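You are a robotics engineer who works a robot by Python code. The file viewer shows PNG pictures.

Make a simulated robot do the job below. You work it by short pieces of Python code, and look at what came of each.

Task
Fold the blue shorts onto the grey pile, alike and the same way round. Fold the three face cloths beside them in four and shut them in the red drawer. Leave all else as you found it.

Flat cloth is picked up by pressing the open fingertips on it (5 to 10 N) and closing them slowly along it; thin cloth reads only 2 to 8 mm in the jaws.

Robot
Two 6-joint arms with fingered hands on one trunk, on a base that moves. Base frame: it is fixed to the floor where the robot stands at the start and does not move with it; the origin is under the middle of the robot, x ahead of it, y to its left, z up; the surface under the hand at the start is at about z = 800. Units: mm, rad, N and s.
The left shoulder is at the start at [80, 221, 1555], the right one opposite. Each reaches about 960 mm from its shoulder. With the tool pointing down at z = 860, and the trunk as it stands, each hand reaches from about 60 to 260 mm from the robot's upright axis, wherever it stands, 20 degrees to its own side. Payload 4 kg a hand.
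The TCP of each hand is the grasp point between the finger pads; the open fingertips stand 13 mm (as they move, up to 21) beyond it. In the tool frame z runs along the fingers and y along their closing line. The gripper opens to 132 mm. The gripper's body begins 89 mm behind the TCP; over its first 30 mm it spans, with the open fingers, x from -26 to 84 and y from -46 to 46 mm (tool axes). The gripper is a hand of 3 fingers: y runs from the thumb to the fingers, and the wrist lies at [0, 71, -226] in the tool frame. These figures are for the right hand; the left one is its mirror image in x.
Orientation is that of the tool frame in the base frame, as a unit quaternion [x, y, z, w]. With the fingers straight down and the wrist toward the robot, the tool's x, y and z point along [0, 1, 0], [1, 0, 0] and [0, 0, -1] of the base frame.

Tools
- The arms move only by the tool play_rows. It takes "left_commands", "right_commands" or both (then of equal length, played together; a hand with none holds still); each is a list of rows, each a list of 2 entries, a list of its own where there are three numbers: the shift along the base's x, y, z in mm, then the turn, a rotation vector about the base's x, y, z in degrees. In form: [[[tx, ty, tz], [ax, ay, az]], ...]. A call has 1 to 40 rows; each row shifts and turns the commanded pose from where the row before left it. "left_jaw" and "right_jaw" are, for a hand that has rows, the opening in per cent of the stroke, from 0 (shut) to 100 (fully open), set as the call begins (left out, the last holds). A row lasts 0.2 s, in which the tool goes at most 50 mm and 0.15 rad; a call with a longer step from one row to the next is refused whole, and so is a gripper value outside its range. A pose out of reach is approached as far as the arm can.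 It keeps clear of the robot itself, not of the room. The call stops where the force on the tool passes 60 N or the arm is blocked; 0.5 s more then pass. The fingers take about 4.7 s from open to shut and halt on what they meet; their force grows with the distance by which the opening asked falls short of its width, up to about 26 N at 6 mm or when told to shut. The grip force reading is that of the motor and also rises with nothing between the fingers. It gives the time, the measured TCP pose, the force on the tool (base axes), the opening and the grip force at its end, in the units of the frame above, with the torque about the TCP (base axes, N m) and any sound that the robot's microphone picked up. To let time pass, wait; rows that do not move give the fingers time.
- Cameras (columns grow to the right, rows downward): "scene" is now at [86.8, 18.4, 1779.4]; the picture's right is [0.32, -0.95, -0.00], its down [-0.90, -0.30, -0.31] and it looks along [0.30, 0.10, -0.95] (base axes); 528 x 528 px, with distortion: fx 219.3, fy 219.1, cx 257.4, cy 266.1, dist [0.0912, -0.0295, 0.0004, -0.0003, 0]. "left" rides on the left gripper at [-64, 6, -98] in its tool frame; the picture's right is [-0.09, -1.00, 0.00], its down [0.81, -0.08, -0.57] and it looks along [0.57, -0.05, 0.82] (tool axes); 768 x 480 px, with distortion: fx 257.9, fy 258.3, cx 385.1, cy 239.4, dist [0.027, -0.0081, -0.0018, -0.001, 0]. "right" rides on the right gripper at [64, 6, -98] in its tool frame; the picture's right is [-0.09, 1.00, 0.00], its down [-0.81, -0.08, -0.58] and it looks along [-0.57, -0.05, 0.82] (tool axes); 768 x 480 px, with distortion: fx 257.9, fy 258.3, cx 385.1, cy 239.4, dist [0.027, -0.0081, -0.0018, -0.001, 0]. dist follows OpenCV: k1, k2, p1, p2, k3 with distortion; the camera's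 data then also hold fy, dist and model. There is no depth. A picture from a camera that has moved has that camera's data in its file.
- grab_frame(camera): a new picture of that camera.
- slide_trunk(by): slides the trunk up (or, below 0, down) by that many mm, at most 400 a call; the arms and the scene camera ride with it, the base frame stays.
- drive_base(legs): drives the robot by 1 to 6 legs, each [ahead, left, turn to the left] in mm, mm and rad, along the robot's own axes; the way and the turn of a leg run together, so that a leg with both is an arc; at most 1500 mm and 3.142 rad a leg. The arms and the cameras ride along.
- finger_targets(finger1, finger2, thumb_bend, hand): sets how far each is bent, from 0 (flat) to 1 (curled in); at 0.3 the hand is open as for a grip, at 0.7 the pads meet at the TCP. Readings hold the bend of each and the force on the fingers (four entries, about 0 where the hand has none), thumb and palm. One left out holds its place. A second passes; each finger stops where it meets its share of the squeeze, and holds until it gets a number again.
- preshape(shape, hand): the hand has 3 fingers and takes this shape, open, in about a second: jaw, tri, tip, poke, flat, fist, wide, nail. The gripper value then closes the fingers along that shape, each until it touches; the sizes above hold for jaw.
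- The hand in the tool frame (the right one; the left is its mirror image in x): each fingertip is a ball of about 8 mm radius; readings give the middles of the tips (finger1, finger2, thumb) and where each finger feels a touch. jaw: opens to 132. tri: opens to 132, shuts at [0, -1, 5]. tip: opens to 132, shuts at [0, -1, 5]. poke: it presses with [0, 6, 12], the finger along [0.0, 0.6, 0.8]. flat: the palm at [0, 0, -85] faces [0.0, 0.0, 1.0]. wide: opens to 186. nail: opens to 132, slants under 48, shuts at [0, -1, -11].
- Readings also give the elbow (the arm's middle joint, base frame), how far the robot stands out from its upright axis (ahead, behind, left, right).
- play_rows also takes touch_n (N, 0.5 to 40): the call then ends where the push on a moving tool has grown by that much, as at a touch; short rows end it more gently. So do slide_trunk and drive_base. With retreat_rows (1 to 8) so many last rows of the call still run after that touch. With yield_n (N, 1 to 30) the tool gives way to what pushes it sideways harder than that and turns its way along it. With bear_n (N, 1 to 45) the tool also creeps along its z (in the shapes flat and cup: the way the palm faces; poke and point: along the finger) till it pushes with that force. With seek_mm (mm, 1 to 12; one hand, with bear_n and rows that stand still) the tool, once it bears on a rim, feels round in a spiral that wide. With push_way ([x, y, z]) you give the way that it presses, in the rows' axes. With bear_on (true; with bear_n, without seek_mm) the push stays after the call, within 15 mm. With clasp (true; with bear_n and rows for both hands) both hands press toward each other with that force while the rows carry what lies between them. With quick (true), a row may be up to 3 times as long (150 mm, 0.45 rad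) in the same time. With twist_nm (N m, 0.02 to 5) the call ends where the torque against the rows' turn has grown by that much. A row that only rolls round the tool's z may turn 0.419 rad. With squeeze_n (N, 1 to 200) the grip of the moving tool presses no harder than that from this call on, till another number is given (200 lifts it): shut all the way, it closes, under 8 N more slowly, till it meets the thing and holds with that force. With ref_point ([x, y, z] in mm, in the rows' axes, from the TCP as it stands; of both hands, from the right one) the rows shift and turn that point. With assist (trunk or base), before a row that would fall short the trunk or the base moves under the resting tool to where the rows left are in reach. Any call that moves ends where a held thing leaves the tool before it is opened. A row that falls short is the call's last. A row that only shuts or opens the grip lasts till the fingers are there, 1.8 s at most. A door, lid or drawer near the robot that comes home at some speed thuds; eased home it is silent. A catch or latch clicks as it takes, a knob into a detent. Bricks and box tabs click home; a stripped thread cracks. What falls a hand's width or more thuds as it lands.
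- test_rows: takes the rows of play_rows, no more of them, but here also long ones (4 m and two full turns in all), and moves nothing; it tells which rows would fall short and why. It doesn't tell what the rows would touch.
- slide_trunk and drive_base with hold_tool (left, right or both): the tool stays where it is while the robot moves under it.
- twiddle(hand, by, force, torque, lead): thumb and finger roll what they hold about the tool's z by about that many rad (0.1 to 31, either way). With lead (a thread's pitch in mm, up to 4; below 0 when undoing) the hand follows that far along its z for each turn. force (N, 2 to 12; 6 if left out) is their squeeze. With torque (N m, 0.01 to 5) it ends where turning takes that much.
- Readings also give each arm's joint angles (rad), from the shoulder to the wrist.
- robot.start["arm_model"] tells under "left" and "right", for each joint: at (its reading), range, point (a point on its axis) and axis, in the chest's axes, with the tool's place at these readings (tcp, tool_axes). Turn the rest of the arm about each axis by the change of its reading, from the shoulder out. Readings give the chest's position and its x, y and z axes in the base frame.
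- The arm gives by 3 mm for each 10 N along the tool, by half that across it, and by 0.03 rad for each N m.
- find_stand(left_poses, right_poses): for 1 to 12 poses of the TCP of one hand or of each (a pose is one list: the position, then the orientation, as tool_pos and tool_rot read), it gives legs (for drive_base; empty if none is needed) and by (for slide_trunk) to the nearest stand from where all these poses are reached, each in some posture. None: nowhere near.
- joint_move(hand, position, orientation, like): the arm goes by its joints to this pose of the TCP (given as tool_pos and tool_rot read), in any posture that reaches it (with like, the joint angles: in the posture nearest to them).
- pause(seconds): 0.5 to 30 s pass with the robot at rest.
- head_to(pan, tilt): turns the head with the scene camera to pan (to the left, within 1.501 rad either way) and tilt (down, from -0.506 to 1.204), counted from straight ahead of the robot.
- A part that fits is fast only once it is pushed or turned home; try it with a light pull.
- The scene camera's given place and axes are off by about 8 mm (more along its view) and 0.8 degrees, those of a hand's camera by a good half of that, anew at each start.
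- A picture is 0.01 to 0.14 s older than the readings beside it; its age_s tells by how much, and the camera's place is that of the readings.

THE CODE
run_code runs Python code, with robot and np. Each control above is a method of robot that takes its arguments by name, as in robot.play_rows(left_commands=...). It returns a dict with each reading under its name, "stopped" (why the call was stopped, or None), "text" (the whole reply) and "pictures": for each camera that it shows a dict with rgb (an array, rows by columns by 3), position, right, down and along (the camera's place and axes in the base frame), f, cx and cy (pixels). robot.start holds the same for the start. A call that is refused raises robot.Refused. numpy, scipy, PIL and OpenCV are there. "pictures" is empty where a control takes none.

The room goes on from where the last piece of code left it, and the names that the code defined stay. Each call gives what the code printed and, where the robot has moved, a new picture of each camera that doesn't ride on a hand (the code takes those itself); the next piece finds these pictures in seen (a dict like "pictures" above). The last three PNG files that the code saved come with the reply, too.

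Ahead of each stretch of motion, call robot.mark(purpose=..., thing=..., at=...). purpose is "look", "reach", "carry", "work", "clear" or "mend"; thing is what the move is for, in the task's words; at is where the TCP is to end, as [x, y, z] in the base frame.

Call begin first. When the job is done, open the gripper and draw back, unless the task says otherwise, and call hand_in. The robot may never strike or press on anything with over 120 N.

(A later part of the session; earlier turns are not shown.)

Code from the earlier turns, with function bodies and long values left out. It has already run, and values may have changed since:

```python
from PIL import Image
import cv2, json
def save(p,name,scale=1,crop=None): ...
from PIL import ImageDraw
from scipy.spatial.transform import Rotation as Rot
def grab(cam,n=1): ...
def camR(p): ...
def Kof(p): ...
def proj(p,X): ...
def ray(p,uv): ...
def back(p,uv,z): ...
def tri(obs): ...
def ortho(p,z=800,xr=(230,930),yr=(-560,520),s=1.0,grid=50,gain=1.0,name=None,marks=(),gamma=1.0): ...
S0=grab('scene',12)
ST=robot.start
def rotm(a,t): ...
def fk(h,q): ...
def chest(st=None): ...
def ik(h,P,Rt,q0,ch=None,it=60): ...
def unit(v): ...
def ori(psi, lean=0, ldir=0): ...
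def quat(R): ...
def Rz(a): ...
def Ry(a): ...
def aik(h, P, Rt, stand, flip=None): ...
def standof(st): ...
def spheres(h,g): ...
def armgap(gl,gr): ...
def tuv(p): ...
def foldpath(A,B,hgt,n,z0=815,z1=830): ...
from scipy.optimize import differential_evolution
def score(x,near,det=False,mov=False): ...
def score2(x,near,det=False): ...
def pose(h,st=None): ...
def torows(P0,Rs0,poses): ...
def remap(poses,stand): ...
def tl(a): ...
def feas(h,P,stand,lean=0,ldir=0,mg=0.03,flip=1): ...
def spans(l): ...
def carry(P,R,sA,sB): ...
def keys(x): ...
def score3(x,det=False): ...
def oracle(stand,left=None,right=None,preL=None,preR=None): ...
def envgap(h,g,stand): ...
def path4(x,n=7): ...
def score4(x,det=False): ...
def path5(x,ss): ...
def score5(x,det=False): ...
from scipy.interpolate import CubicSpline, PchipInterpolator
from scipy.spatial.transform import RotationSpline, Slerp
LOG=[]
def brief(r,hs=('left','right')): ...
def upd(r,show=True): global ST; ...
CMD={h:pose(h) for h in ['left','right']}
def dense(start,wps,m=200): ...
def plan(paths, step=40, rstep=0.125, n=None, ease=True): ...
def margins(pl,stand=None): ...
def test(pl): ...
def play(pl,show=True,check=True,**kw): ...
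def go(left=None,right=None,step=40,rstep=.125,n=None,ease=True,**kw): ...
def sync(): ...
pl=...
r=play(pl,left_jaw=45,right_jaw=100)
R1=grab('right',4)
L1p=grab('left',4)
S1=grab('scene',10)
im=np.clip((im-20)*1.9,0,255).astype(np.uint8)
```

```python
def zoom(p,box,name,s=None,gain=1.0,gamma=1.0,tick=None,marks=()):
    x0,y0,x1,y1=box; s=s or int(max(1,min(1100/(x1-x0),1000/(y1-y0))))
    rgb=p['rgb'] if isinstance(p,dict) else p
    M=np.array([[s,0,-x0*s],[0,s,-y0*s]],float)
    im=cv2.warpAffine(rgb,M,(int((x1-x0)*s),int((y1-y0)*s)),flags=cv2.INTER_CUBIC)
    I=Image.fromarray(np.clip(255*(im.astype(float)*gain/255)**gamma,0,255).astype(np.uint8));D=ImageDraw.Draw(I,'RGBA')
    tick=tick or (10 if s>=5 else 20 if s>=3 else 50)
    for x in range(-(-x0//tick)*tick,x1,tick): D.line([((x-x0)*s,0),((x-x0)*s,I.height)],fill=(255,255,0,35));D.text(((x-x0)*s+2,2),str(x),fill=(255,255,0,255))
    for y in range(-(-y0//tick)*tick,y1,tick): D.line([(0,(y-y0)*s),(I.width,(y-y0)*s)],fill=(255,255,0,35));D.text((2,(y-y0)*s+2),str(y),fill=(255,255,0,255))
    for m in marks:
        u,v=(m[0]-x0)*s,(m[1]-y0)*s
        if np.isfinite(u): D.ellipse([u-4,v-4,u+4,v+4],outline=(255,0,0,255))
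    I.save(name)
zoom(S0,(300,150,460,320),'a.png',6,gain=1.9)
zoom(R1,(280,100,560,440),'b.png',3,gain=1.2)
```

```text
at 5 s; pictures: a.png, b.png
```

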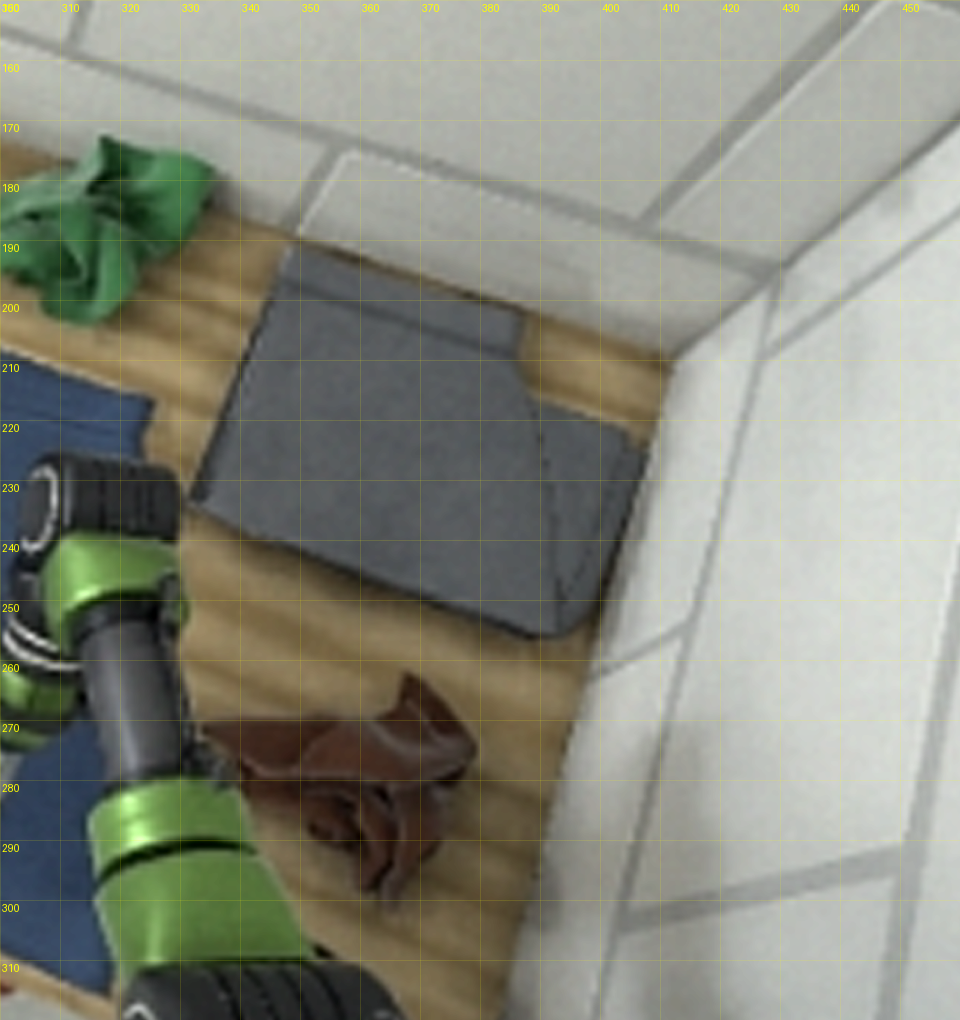

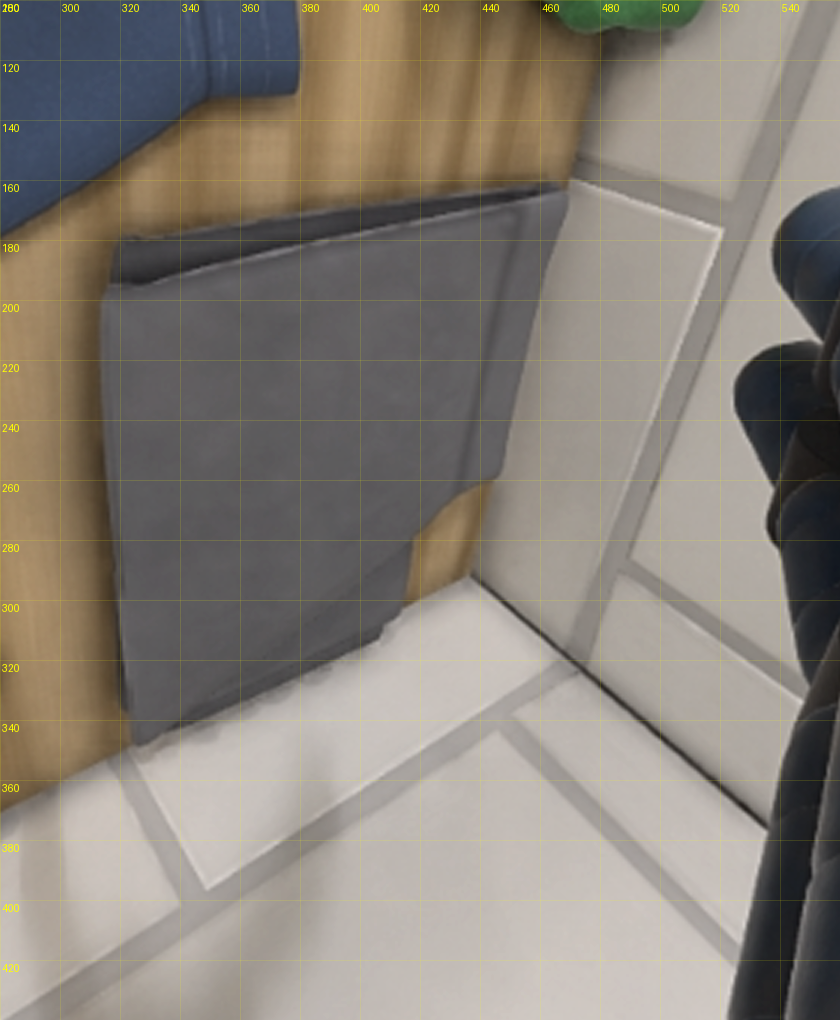

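```python
M={'wall corner':((429,195),(471.5,321)),'back T':((356,173.5),(525,173)),'back T2':((407,188),(485,288)),'right T':((414.5,255),(346,401)),'right T2':((426.5,210),(445,338.5)),
'table corner':((412,210.5),(437,291.5)),'grey waist R':((387,202),(446,257)),'grey waist L':((349,191),(469,165)),'blue waist R':((325.5,217),(379,131)),'grey low NL':((331,233.5),(318,179)),'grey hem top':((405,222),(414,302)),'grey hem low':((408,226),(406,313))}
for k,(a,b) in M.items():
    X,e=tri([(S0,a),(R1,b)]);print(k,X.round(),tuv(X).round(),e)
ortho(S1,803,xr=(200,900),yr=(-300,520),s=1.4,gain=1.7,name='c.png')
```

```text
wall corner [ 912. -511.  907.] [ 693. -446.] [array([-0.1,  1. ]), array([ 2. , -0.5])]
back T [ 946. -190.  901.] [ 696. -123.] [array([0.4, 0.4]), array([ 1.3, -1.6])]
back T2 [ 923. -417.  908.] [ 695. -352.] [array([0.1, 0.7]), array([ 1.6, -0.6])]
right T [ 611. -490.  901.] [ 391. -455.] [array([-0.2,  0.3]), array([0.9, 0.1])]
right T2 [ 833. -510.  905.] [ 614. -453.] [array([-0.2,  1. ]), array([ 2. , -0.4])]
table corner [ 905. -509.  803.] [ 686. -445.] [array([ 0. , -0.1]), array([-0.3,  0.1])]
grey waist R [ 894. -380.  825.] [ 663. -318.] [array([-0. ,  0.8]), array([ 1.7, -0.6])]
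grey waist L [ 910. -194.  823.] [ 661. -131.] [array([-0., -0.]), array([-0.1,  0.1])]
blue waist R [ 735. -119.  817.] [479. -73.] [array([ 0. , -0.1]), array([-0.3, -0. ])]
grey low NL [ 654. -163.  814.] [ 403. -125.] [array([-0.5,  0.3]), array([2.1, 1.5])]
grey hem top [ 821. -480.  814.] [ 600. -425.] [array([-0.,  0.]), array([ 0.1, -0. ])]
grey hem low [ 797. -492.  821.] [ 576. -439.] [array([-0.2,  0.4]), array([ 0.9, -0.1])]
at 5 s; pictures: c.png
```

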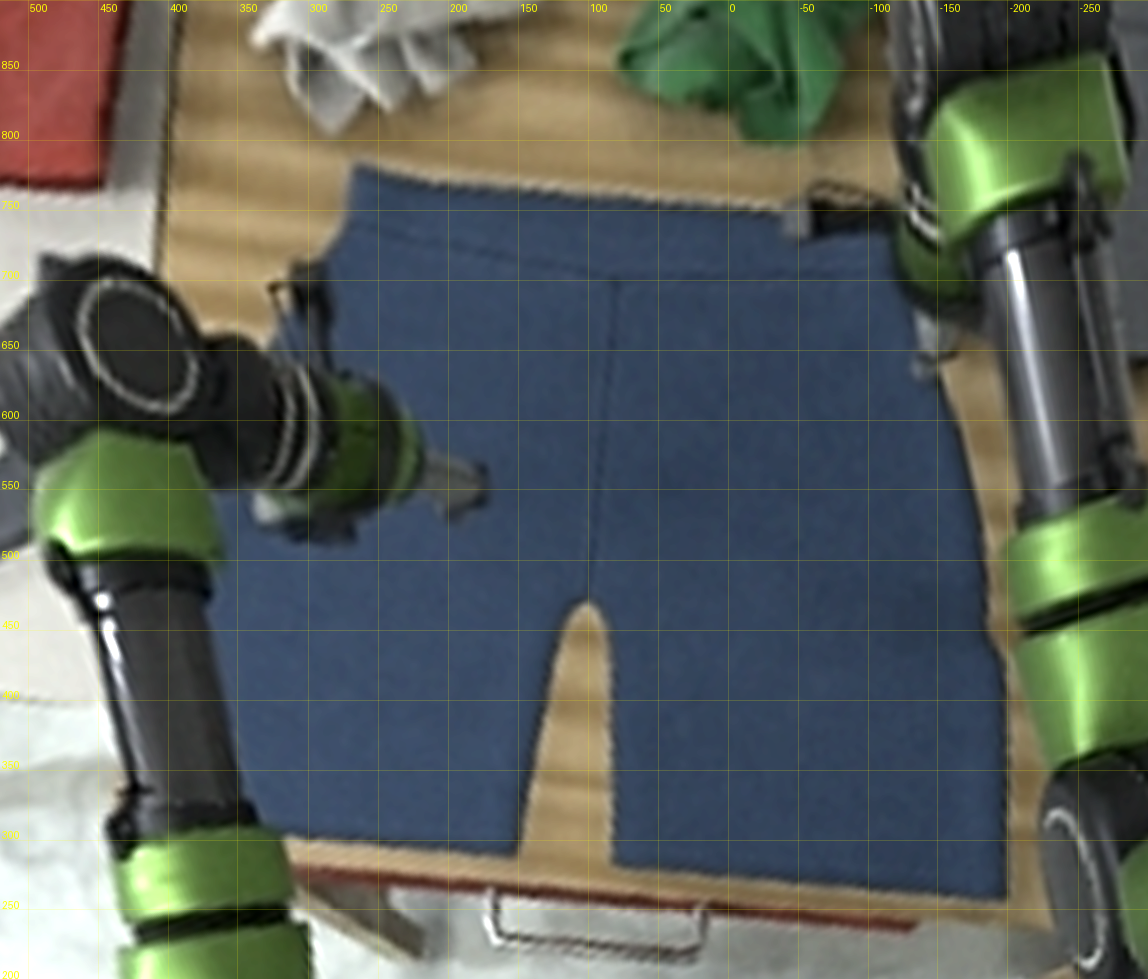

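```python
for uv in [(640/1.5,478/1.5),(680/1.5,690/1.5)]:
    d=ray(L1p,uv)[0];t=(0.5-L1p['position'][1])/d[1];print('column',(L1p['position']+d*t).round())
def envgap(h,g,stand):
    a,ra=spheres(h,g); uv=tuv(a)
    tb=np.hypot(np.maximum(-uv[:,0]-20,0),np.maximum(a[:,2]-800,0))-ra
    wall=np.minimum(uv[:,1]+450-ra,695-uv[:,0]-ra)
    c=(a-np.array([stand[0],stand[1],0]))@Rz(stand[2])
    body=np.hypot(c[:,0]+30,c[:,1])-95-ra
    return min(tb[:13].min(),tb[16]), wall.min(), body[3:].min()
def basegap(st):
    c=np.array([[115,130],[115,-130],[-170,130],[-170,-130]])@Rz(st[2])[:2,:2].T+st[:2]
    return (tuv(c)[:,1]+450-120).min(), np.linalg.norm(c-[340,390],axis=1).min()-150, np.linalg.norm(c-[260,-410],axis=1).min()-150
C0=np.array([286,116.]);CD=unit([765-286,73.5-116]);CN=np.array([-CD[1],CD[0]])
def mir(p): p=np.array(p,float); p[:2]-=2*((p[:2]-C0)@CN)*CN; return p
An=np.array([335,378,818.]);Af=np.array([756,220,818.])
Bn=mir(An)+[0,-8,22];Bf=mir(Af)+[0,-8,22];print(Bn,Bf)
bnds=[(-20,80),(-60,110),(-.2,.6),(1250,1500),(85,110),(75,105),(-110,-92),(-105,-85),(45,55),(45,55),(-20,80),(-60,50),(120,200),(.6,1.5),(.3,.55),(-.4,.3)]
r=differential_evolution(score5,bnds,popsize=10,maxiter=200,seed=2,polish=False)
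print(round(r.fun),r.x.round(2).tolist());print(score5(r.x,True)); X5=r.x
print(basegap(X5[:4]),basegap(np.array([X5[10],X5[11],X5[15]])))
```

```text
column [-71.   0. 401.]
column [-123.    0.  774.]
[ 288.10498828 -158.53436744  840.        ] [730.34678683 -77.12680259 840.        ]
-12 [62.99, 82.57, 0.42, 1458.97, 85.61, 75.05, -92.76, -93.97, 54.04, 45.03, 78.96, -58.83, 120.28, 0.95, 0.45, 0.29]
[[ 26.  14. 312.  95. 135. 139.]
 [ 25. 119. 250. 160. 134. 143.]
 [ 33. 100.  88. 204. 133. 113.]
 [ 23. 140. 187. 204. 133. 155.]
 [ 27. 133.  77. 200. 132. 111.]
 [ 28. 120.  13. 183. 131.  73.]
 [ 47. 105.  12. 132. 131.  38.]
 [ 68.  13. 117.  65. 103.  21.]]
(np.float64(195.83045515414653), np.float64(116.04422266942993), np.float64(272.63778116957656)) (np.float64(68.73989850462493), np.float64(196.8672786213425), np.float64(112.18878062591551))
at 5 s; pictures: none, as the robot has not moved
```

```python
def leg_to(x,y,hd):
    c=ST['robot x, y, heading'];th=hd-c[2];d=Rz(-c[2])[:2,:2]@np.array([x-c[0],y-c[1]])
    if abs(th)>1e-4: d=np.linalg.solve(np.array([[np.sin(th),-(1-np.cos(th))],[1-np.cos(th),np.sin(th)]])/th,d)
    return [float(d[0]),float(d[1]),float(th)]
def drive(x,y,hd,**kw):
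    lg=leg_to(x,y,hd);print('leg',np.round(lg,3))
    r=upd(robot.drive_base(legs=[lg],**kw));sync();print(r['robot x, y, heading'],r['stands out']);return r
def trunk(z,**kw):
    r=upd(robot.slide_trunk(by=float(z-ST['chest position'][2]),**kw));sync();return r
robot.mark(purpose='reach',thing='blue shorts',at=[756,220,818])
drive(62,60,0.42)
trunk(1445)
S2=grab('scene',10);L2p=grab('left',4);R2=grab('right',4)
ortho(S2,803,xr=(150,1000),yr=(-550,600),s=1.0,gain=1.7,name='a.png')
save(L2p,'b.png',1.4);save(R2,'c.png',1.4)
```

```text
leg [71.21  45.593  0.42 ]
t 6.4 stopped: None | stand [63.1, 56.9, 0.409, 1554.9]
  left [402.6, 420.8, 981.5] F [-3.1, -5.3, 1.4] gap 59.1 grip 0.0 ff [0.1, 0.0, 0.1, 0.1, 0.1, 0.1] q [0.147, -0.127, 0.0, 1.88, 0.721, -1.644, 1.442]
  right [663.1, 195.4, 1010.6] F [0.0, -1.0, 1.5] gap 131.8 grip 0.0 ff [0.0, 0.0, 0.1, 0.0, 0.0, 0.0] q [-0.25, 0.243, 0.0, 1.545, -0.038, -1.883, 0.169]
[60.6, 57.7, 0.409] [680.0, 290.0, 330.0, 310.0]
t 8.2 stopped: None | stand [63.3, 59.1, 0.409, 1445.1]
  left [403.1, 422.2, 872.1] F [-3.1, -4.7, 1.9] gap 59.1 grip 0.1 ff [0.1, 0.0, 0.1, 0.0, 0.0, 0.0] q [0.147, -0.127, 0.0, 1.881, 0.721, -1.644, 1.443]
  right [663.3, 196.6, 901.4] F [-0.4, -0.8, 1.9] gap 131.8 grip 0.0 ff [0.0, 0.1, 0.1, 0.1, 0.0, 0.0] q [-0.25, 0.243, 0.0, 1.546, -0.038, -1.887, 0.169]
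at 8 s; pictures: scene, a.png, b.png, c.png
```

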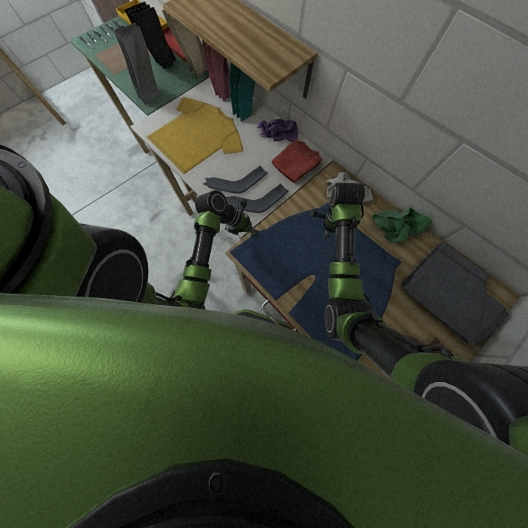

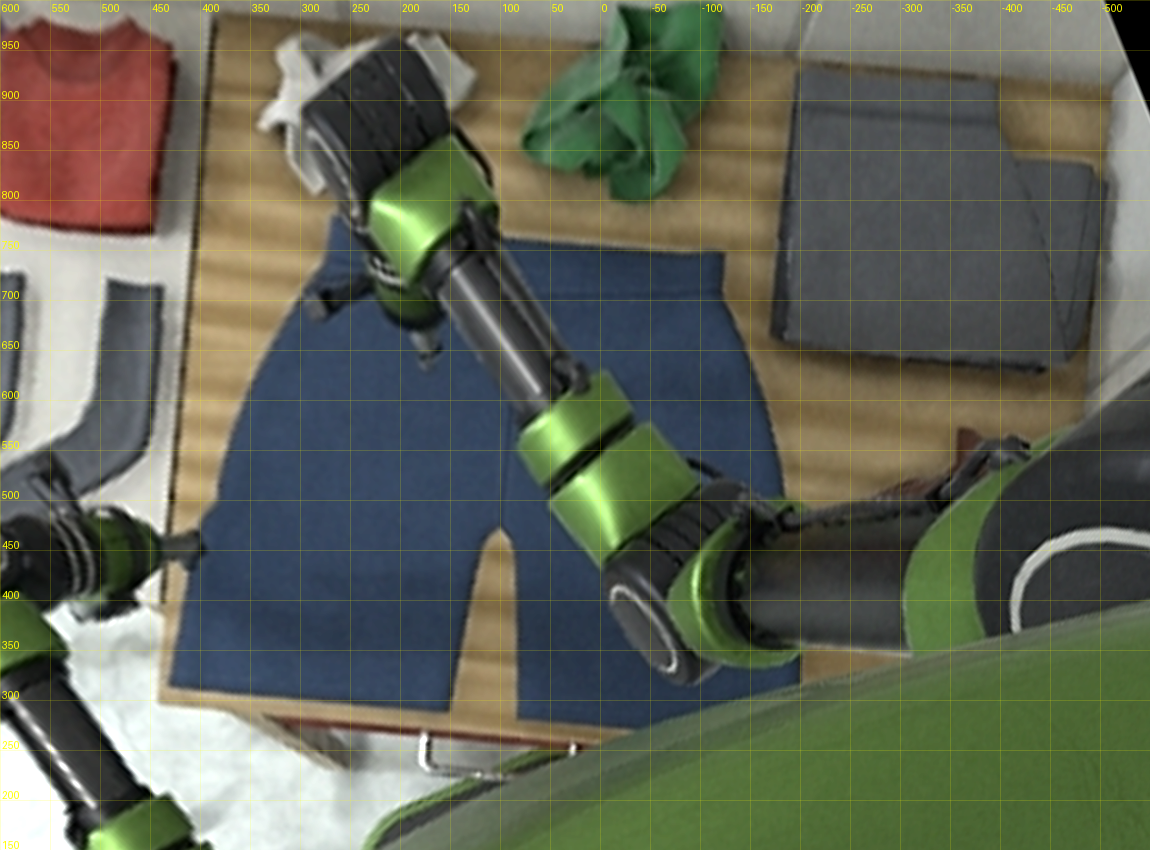

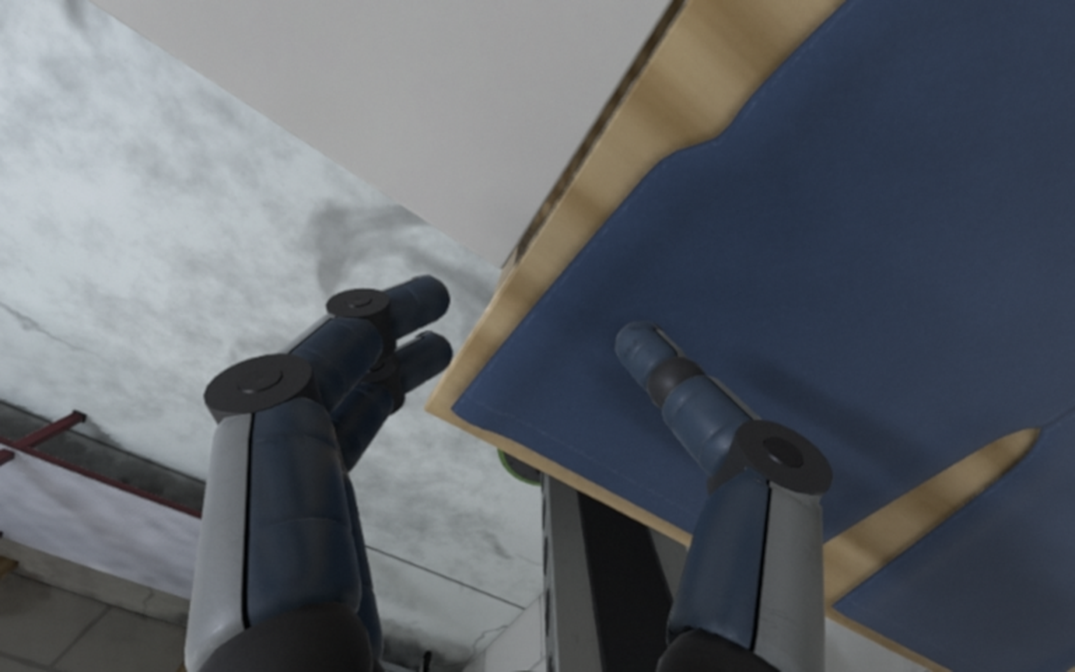

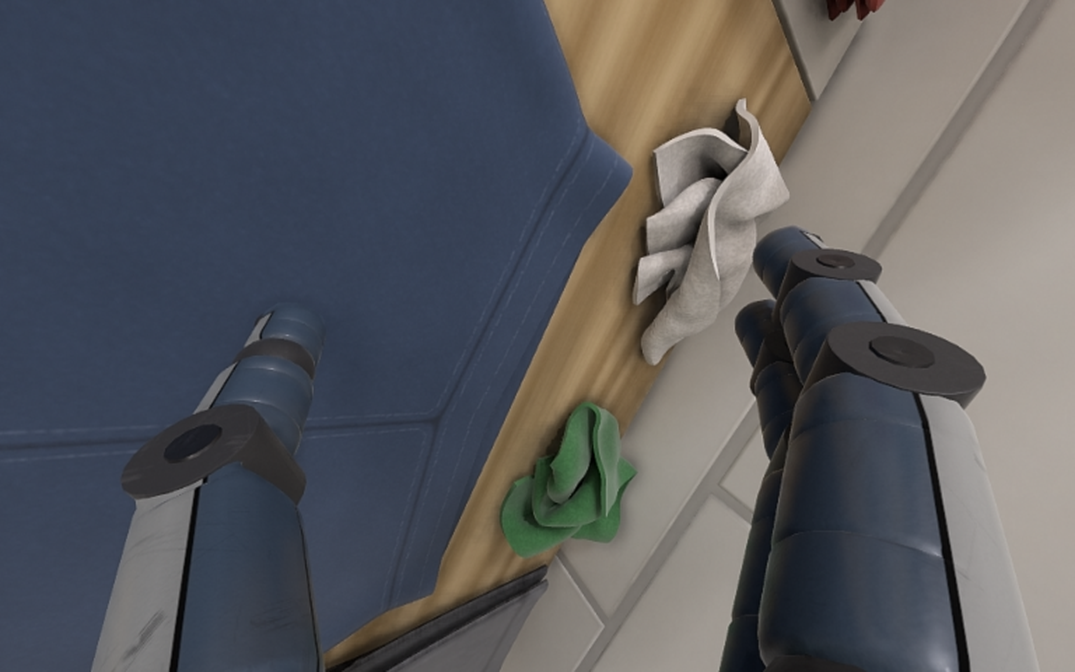

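```python
f=lambda *a:np.array(a)/1.4
for z in (800,806,812):
    print(z,'hemL',back(L2p,f(452,410),z).round(),'edge',back(L2p,f(540,295),z).round(),'tablecorner',back(L2p,f(425,408),z).round(),'waistL',back(R2,f(632,170),z).round(),back(R2,f(588,128),z).round())
print(tri([(R2,f(632,170)),(S1,proj(S1,[784,267,803]))]))
print(tri([(L2p,f(452,410)),(S2,proj(S2,[315,430,803]))]))
print(tri([(L2p,f(1040,428)),(L1p,np.array([709,259])/1.5)]),tri([(L2p,f(833,607)),(L1p,np.array([680,467])/1.5)]))
print(ST['left_fingertips'])
```

```text
800 hemL [306. 428. 800.] edge [393. 415. 800.] tablecorner [300. 442. 800.] waistL [794. 268. 800.] [745. 276. 800.]
806 hemL [310. 428. 806.] edge [395. 416. 806.] tablecorner [304. 442. 806.] waistL [787. 267. 806.] [739. 275. 806.]
812 hemL [315. 429. 812.] edge [396. 417. 812.] tablecorner [309. 442. 812.] waistL [780. 266. 812.] [734. 273. 812.]
(array([774.58186196, 264.2405667 , 816.55537554]), [array([-0.6,  0.7]), array([-0.1, -0.1])])
(array([313.34779826, 427.98000202, 809.85887075]), [array([ 0.7, -0.1]), array([-0.1, -0. ])])
(array([464.06105911,  99.6793388 , 800.34303858]), [array([ 0.4, -0.6]), array([-0. ,  0.5])]) (array([276.38032711,  84.91308881, 801.79164704]), [array([ 0.1, -0.4]), array([-0. ,  0.3])])
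[[-11.9, 37.5, 4.4], [11.4, 37.4, 4.2], [0.4, -39.4, 4.2]]
at 8 s; pictures: none, as the robot has not moved
```

```python
An=np.array([337,386,816.]);Af=np.array([755,230,817.])
pl=plan({'left':[((370,404,866),ori(100,5,24)),(An+[0,0,20],ori(87))],'right':[((715,215,890),ori(-35,20,24)),(Af+[0,0,22],ori(-98))]})
print(margins(pl),test(pl))
Bn=mir(An)+[0,-8,22];Bf=mir(Af)+[0,-8,22]
X5[4]=87;X5[6]=-98
sA=np.array(standof(ST));X5[:4]=sA
print(score5(X5,True))
K=path5(X5,np.linspace(0,X5[14],5))
print(robot.test_rows(left_commands=torows(*CMD['left'],pl['left']+[k[0] for k in K]),right_commands=torows(*CMD['right'],pl['right']+[k[1] for k in K]))['text'][:300])
```

```text
{'left': {'jm': 0.01, 'tab': 113, 'wall': 537, 'dq': 0.03}, 'right': {'jm': 0.12, 'tab': 116, 'wall': 137, 'dq': 0.09}, 'gap': 195, 'n': 21} every row is in reach
[[ 12.  12. 310.  93. 138. 143.]
 [ 11. 124. 261. 159. 138. 138.]
 [ 24. 113. 100. 203. 137. 122.]
 [ 16. 161. 184. 203. 133. 155.]
 [ 19. 135.  73. 199. 133. 111.]
 [ 22. 121.   2. 181. 133.  71.]
 [ 41. 102.  -6. 130. 133.  36.]
 [ 67.  33.  85.  63.  95.  21.]]
every row is in reach
left fingertips at the last pose, as now bent (base frame): [[333.0, 187.0, 954.0], [310.0, 191.0, 954.0], [311.0, 121.0, 923.0]]
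right fingertips at the last pose, as now bent (base frame): [[748.0, 29.0, 904.0], [725.0, 31.0, 904.0], [752.0, 169.0, 956.0]]
at 8 s; pictures: scene
```

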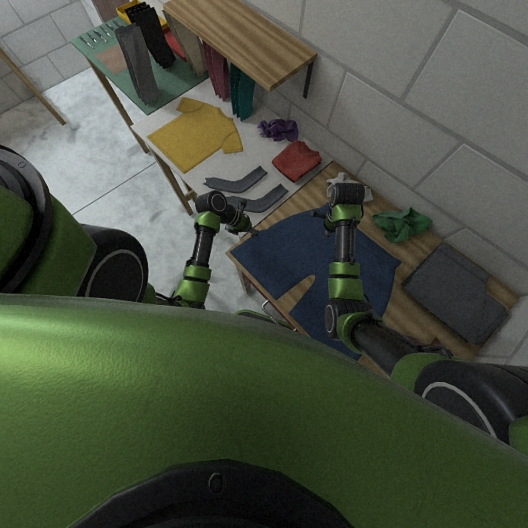

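```python
robot.mark(purpose='reach',thing='blue shorts, left corners',at=Af.tolist())
go(left=[((370,404,866),ori(102,5,24)),(An+[0,0,20],ori(90))],right=[((715,215,890),ori(-38,20,24)),(Af+[0,0,22],ori(-102))],left_jaw=36,right_jaw=36)
def tips(h,st=None):
    st=st or ST;P,R=pose(h,st);return P+np.array(st[h+'_fingertips'])@R.T
def handview(h,name,z=804,half=110,s=4,n=3,gain=1.2,c=None):
    p=grab(h,n);P=CMD[h][0] if c is None else c
    ortho(p,z,xr=(int(P[0])-half,int(P[0])+half),yr=(int(P[1])-half,int(P[1])+half),s=s,grid=20,gain=gain,name=name,marks=tips(h));return p
L3=handview('left','a.png',806);R3=handview('right','b.png',812)
print(tips('left').round(),tips('right').round())
Image.fromarray(np.vstack([L3['rgb'],R3['rgb']])).save('c.png')
```

```text
{'left': {'jm': 0.04, 'tab': 113, 'wall': 537, 'dq': 0.02}, 'right': {'jm': 0.12, 'tab': 116, 'wall': 138, 'dq': 0.1}, 'gap': 195, 'n': 21}
t 13.1 stopped: None | stand [63.8, 59.2, 0.409, 1445.1]
  left [337.1, 385.9, 835.1] F [-2.6, -4.0, 1.3] gap 46.9 grip 0.1 ff [0.0, 0.2, 0.0, 0.0, 0.1, 0.1] q [0.106, -0.134, 0.0, 1.796, 0.649, -1.965, 1.216]
  right [755.4, 229.7, 837.8] F [-1.9, -1.9, -1.1] gap 47.1 grip 0.1 ff [0.1, 0.1, 0.0, 0.0, 0.0, 0.1] q [-0.079, 0.651, 0.0, 0.721, 0.632, -0.983, 2.016]
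  > left joints allow a turn about the tool's z of: [0.0, -1.745]
  > right joints allow a turn about the tool's z of: [0.698, -0.349]
[[350. 418. 830.]
 [325. 418. 829.]
 [337. 353. 831.]] [[760. 196. 832.]
 [737. 201. 833.]
 [762. 262. 834.]]
at 13 s; pictures: scene, a.png, b.png, c.png
```

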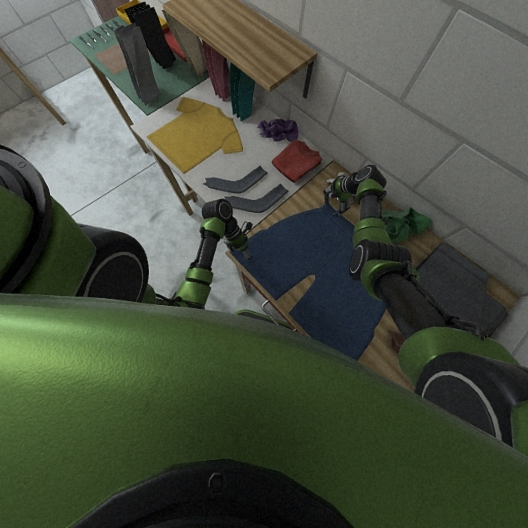

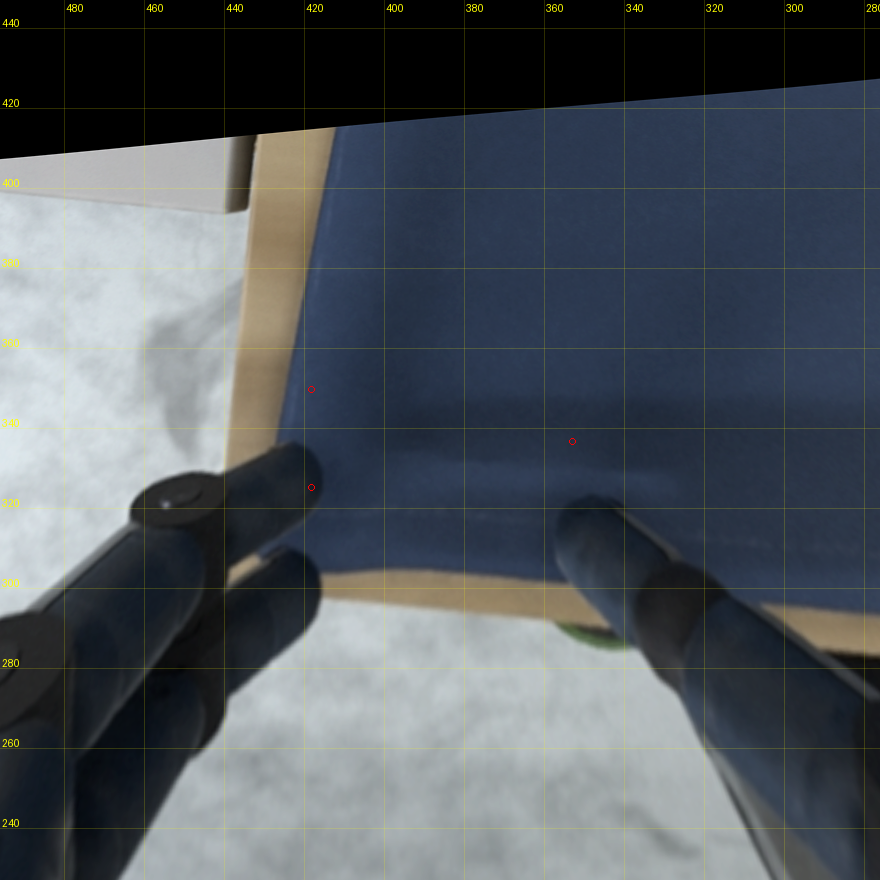

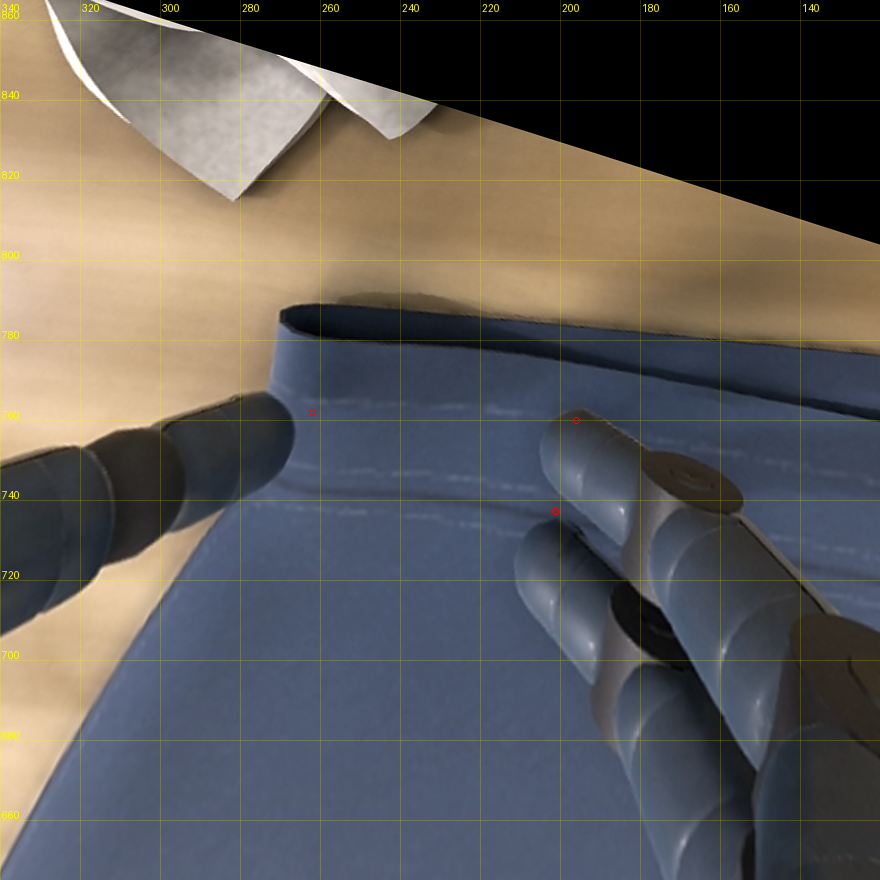

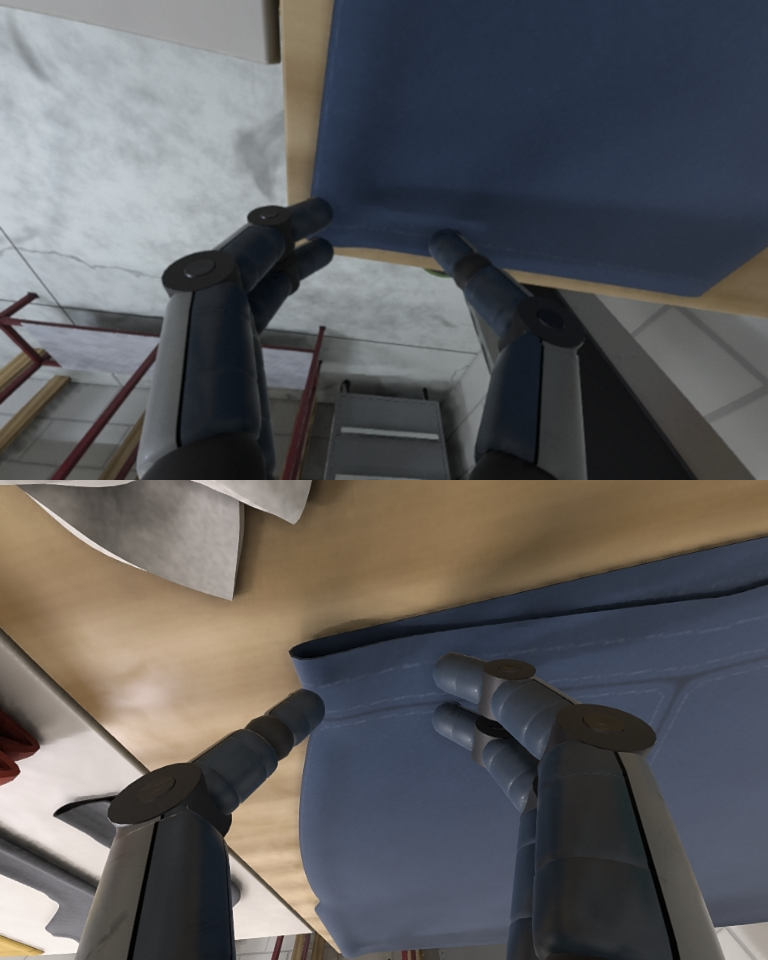

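```python
Z=[[0,0,0],[0,0,0]]
def rows(hs,rws,show=True,**kw):
    r=upd(robot.play_rows(**{h+'_commands':rws[h] if isinstance(rws,dict) else rws for h in hs},**kw),show)
    for h in hs: CMD[h]=(pose(h)[0],CMD[h][1]) if np.abs(np.array(rws[h] if isinstance(rws,dict) else rws,float)[:,1]).max()==0 else pose(h)
    return r
BOTH=['left','right']
robot.mark(purpose='reach',thing='blue shorts, left corners',at=[756,235,816])
rows(BOTH,{'left':[[[0,2,-7],[0,0,0]],[[0,1,-6],[0,0,0]],Z,Z,Z],'right':[[[1,3,-8],[0,0,0]],[[0,2,-7],[0,0,0]],Z,Z,Z]},bear_n=7)
print(tips('left').round(),tips('right').round())
```

```text
t 14.7 stopped: None | stand [61.9, 58.6, 0.409, 1445.2]
  left [336.6, 389.0, 824.7] F [-3.1, -3.7, 0.9] gap 46.9 grip 0.0 ff [0.0, 0.1, 0.0, 0.1, 0.0, 0.0] q [0.115, -0.127, 0.0, 1.758, 0.639, -1.946, 1.189]
  right [757.2, 235.5, 815.7] F [-4.8, -3.5, 9.2] gap 48.8 grip 0.0 ff [0.0, 0.0, 0.0, 0.0, 0.0, 0.1] q [-0.087, 0.759, 0.0, 0.45, 0.698, -0.852, 1.906]
  > left joints allow a turn about the tool's z of: [0.0, -1.745]
  > right joints allow a turn about the tool's z of: [0.698, 0.0]
[[349. 421. 819.]
 [325. 421. 818.]
 [336. 356. 821.]] [[761. 202. 811.]
 [739. 207. 811.]
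 [765. 267. 812.]]
at 15 s; pictures: scene
```

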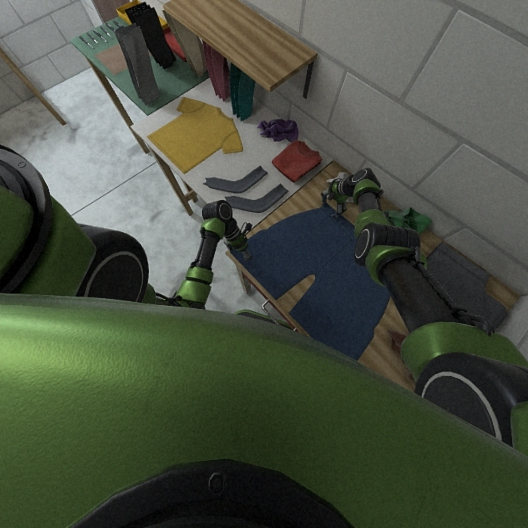

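```python
print(ST['text'][-900:])
rows(['left'],[[[0,0,-4],[0,0,0]],Z,Z,Z],bear_n=7)
print(tips('left').round(),tips('right').round())
```

```text
5, 815.7]
right_tool_rot: [0.994, -0.107, -0.002, 0.005]
right_force: [-4.8, -3.5, 9.2]
right_mean force: [-4.0, -3.31, 7.21]
right_ft_torque: [0.05, -0.29, -0.19]
right_finger_gap: 48.8
right_grip_force: 0.0
right_shape: jaw
right_bend: [0.55, 0.55, 0.55]
right_finger forces: [0.0, 0.0, 0.0, 0.0, 0.0, 0.1]
right_fingertips: [[11.4, 32.1, 5.5], [-11.9, 31.8, 4.6], [0.4, -32.6, 2.9]]
right_joint angles: [-0.087, 0.759, 0.0, 0.45, 0.698, -0.852, 1.906]
right_elbow: [473.0, 22.0, 1199.0]
left joints allow a turn about the tool's z of: [0.0, -1.745]
right joints allow a turn about the tool's z of: [0.698, 0.0]
trunk travel left (down, up): [-698.0, 142.0]
robot x, y, heading: [60.6, 57.7, 0.409]
stands out: [790.0, 290.0, 320.0, 300.0]
chest position: [61.9, 58.6, 1445.2]
chest axes: [[0.9181, 0.3964, -0.0011], [-0.3964, 0.9181, -0.0004], [0.0008, 0.0008, 1.0]]
head pan, tilt: [0.321, 1.251]
t 15.7 stopped: None | stand [61.8, 58.4, 0.407, 1445.3]
  left [336.1, 389.0, 817.1] F [-2.8, -4.2, 1.8] gap 46.9 grip 0.0 ff [0.1, 0.0, 0.0, 0.0, 0.0, 0.0] q [0.117, -0.126, 0.0, 1.735, 0.634, -1.929, 1.173]
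  right [757.3, 235.3, 816.0] F [-5.1, -4.1, 9.5] gap 46.8 grip 0.0 ff [0.0, 0.1, 0.0, 0.0, 0.0, 0.1] q [-0.087, 0.759, 0.0, 0.452, 0.696, -0.852, 1.906]
  > left joints allow a turn about the tool's z of: [0.175, -1.745]
[[349. 421. 812.]
 [324. 421. 811.]
 [335. 356. 813.]] [[762. 201. 811.]
 [739. 207. 812.]
 [764. 267. 810.]]
at 16 s; pictures: scene
```

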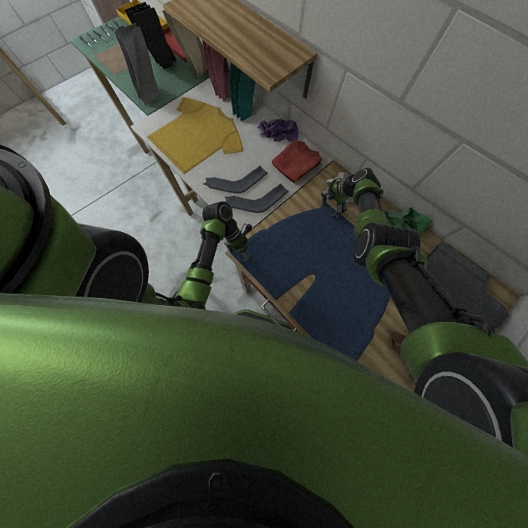

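```python
rows(['left'],[[[0,0,-1.5],[0,0,0]],Z,Z,Z,Z],bear_n=8)
print(tips('left').round(), ST.get('left_mean force'))
```

```text
t 16.9 stopped: None | stand [61.6, 58.1, 0.407, 1445.4]
  left [336.4, 388.7, 815.9] F [-3.2, -3.3, 8.6] gap 47.2 grip 0.1 ff [0.1, 0.1, 0.0, 0.0, 0.0, 0.1] q [0.115, -0.126, 0.0, 1.73, 0.634, -1.925, 1.169]
  right [757.2, 235.1, 816.0] F [-3.6, -4.1, 8.6] gap 48.3 grip 0.1 ff [0.0, 0.0, 0.0, 0.0, 0.0, 0.0] q [-0.087, 0.759, 0.0, 0.45, 0.696, -0.852, 1.904]
  > left joints allow a turn about the tool's z of: [0.175, -1.745]
[[349. 420. 811.]
 [325. 421. 811.]
 [336. 356. 812.]] [-3.34, -3.77, 6.88]
at 17 s; pictures: scene
```

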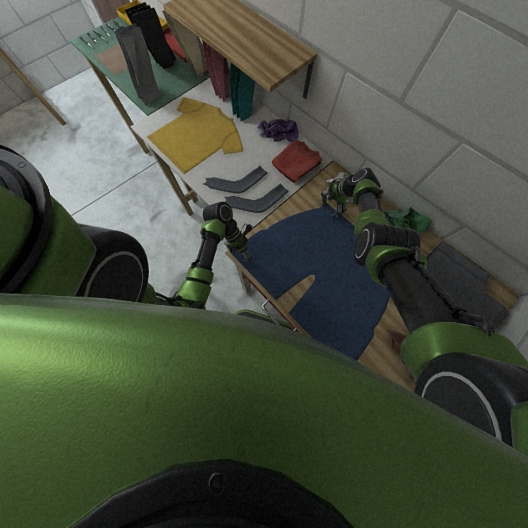

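```python
robot.mark(purpose='work',thing='blue shorts, pinch left corners',at=[753,217,816])
dl=-CMD['left'][1][:,1]*2.5; dr=CMD['right'][1][:,1]*2.5; dl[2]=dr[2]=0
rows(BOTH,{'left':[[dl.tolist(),[0,0,0]]]*7+[Z]*4,'right':[[dr.tolist(),[0,0,0]]]*7+[Z]*4},bear_n=8,left_jaw=0,right_jaw=0)
def hands(name='c.png',s=1.3,n=2):
    a=grab('left',n);b=grab('right',n)
    A=np.clip(a['rgb']*1.35,0,255).astype(np.uint8)
    save(np.vstack([A,b['rgb']]),name,s);return a,b
L4,R4=hands()
```

```text
t 20.1 stopped: None | stand [62.1, 58.3, 0.407, 1445.3]
  left [337.6, 371.0, 815.6] F [-1.1, -4.5, 5.5] gap 2.5 grip 26.3 ff [0.1, 0.0, 0.1, 0.0, 0.0, 0.1] q [0.07, -0.147, 0.0, 1.751, 0.648, -1.894, 1.21]
  right [753.4, 219.0, 816.3] F [-4.2, -2.3, 7.8] gap 1.9 grip 25.5 ff [0.0, 0.1, 0.1, 0.1, 0.1, 0.1] q [-0.065, 0.665, 0.0, 0.627, 0.674, -0.927, 1.941]
  > left joints allow a turn about the tool's z of: [0.175, -1.745]
  > right joints allow a turn about the tool's z of: [0.698, -0.175]
at 20 s; pictures: scene, c.png
```

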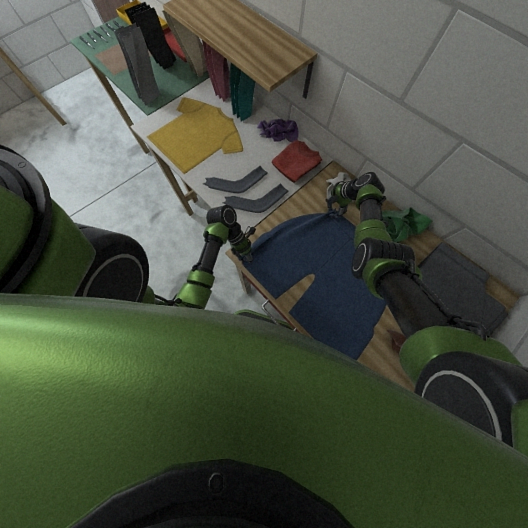

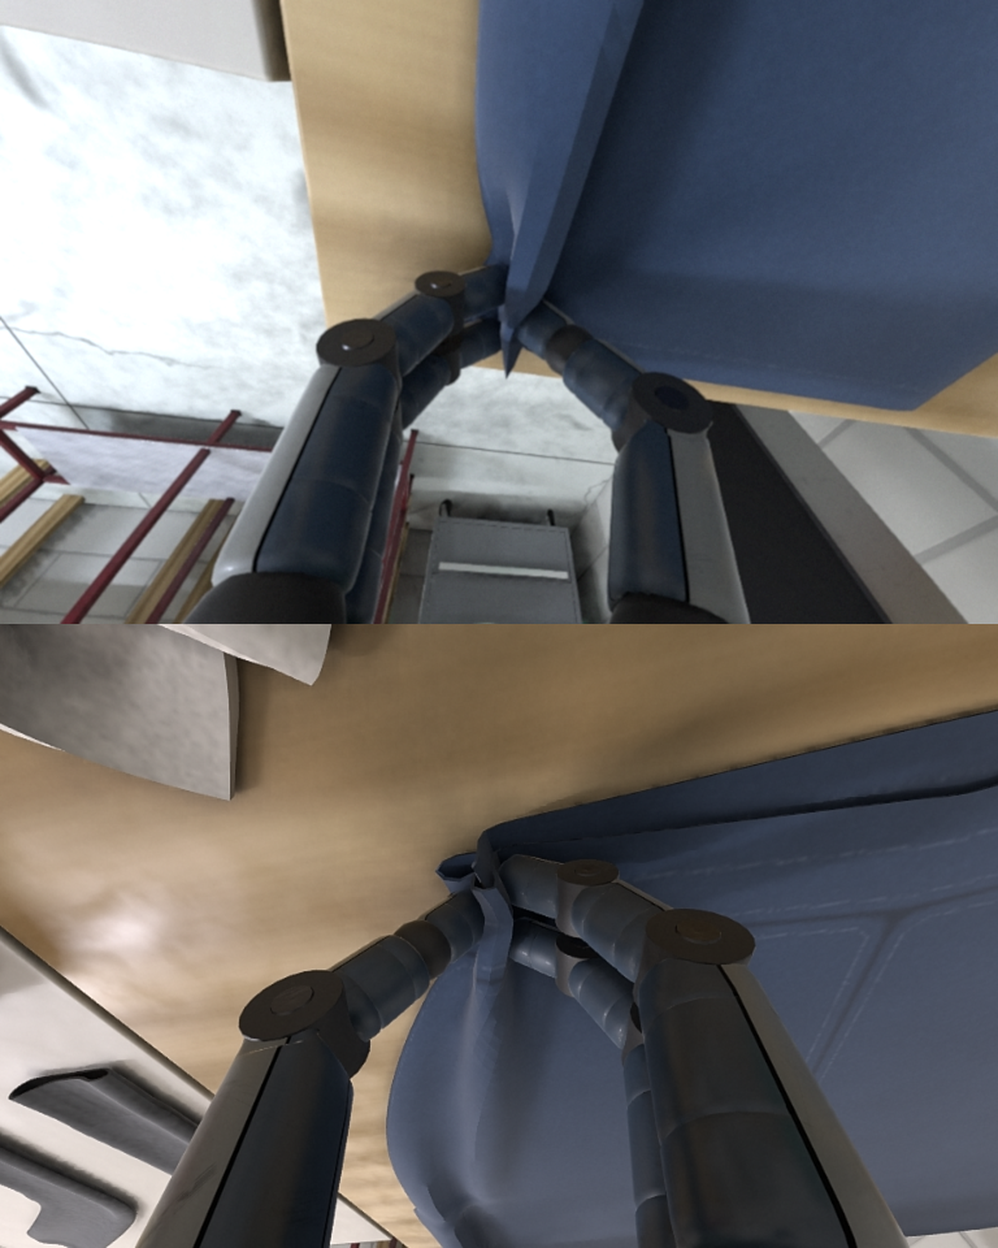

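```python
sA=np.array(standof(ST))
Bn=np.array([293,-130,833.]);Bf=np.array([729,-55,835.])
def foldplan(sB,zn=935,xn=335,yn=235,pe=80):
    P1n=(np.array([xn,yn,zn]),ori(92,18,92));P1f=(np.array([738,180,886.]),ori(-98,15,85))
    ph1={'left':[((337,350,860),ori(91,5,90)),P1n],'right':[((749,211,846),ori(-101,4,85)),P1f]}
    P2n=carry(*P1n,sA,sB);P2f=carry(*P1f,sA,sB)
    ph2={'left':[((312,-30,895),ori(pe,40,pe)),(Bn,ori(pe,48,pe))],'right':[((731,-35,872),ori(-95,33,85)),(Bf,ori(-95,45,85))]}
    return ph1,P2n,P2f,ph2
keep=dict(CMD)
for sB in [(45,-60,.3),(60,-60,.3),(60,-65,.27),(75,-60,.33)]:
  for zn in (935,910):
    sB4=np.array(list(sB)+[sA[3]])
    ph1,P2n,P2f,ph2=foldplan(sB4,zn)
    CMD.update(keep);pl1=plan(ph1);m1=margins(pl1)
    CMD.update(left=P2n,right=P2f);pl2=plan(ph2);m2=margins(pl2,sB4)
    CMD.update(keep)
    a=remap([P2n]+pl2['left'],sB4);b=remap([P2f]+pl2['right'],sB4)
    print(sB,zn,P2n[0].round(),P2f[0].round(),np.round(basegap(sB4)),'\n',m1,'\n',m2)
    print(test({'left':pl1['left']+a,'right':pl1['right']+b})[:260])
```

```text
Traceback (most recent call last):
  File "code28", line 16, in <module>
    CMD.update(left=P2n,right=P2f);pl2=plan(ph2);m2=margins(pl2,sB4)
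                                                    ~~~~~~~^^^^^^^^^
  File "code14", line 39, in margins
    stand=stand or standof(ST);n=len(next(iter(pl.values())));G={};o={}
          ^^^^^^^^^^^^^^^^^^^^
ValueError: The truth value of an array with more than one element is ambiguous. Use a.any() or a.all()
at 20 s; pictures: none, as the robot has not moved
```

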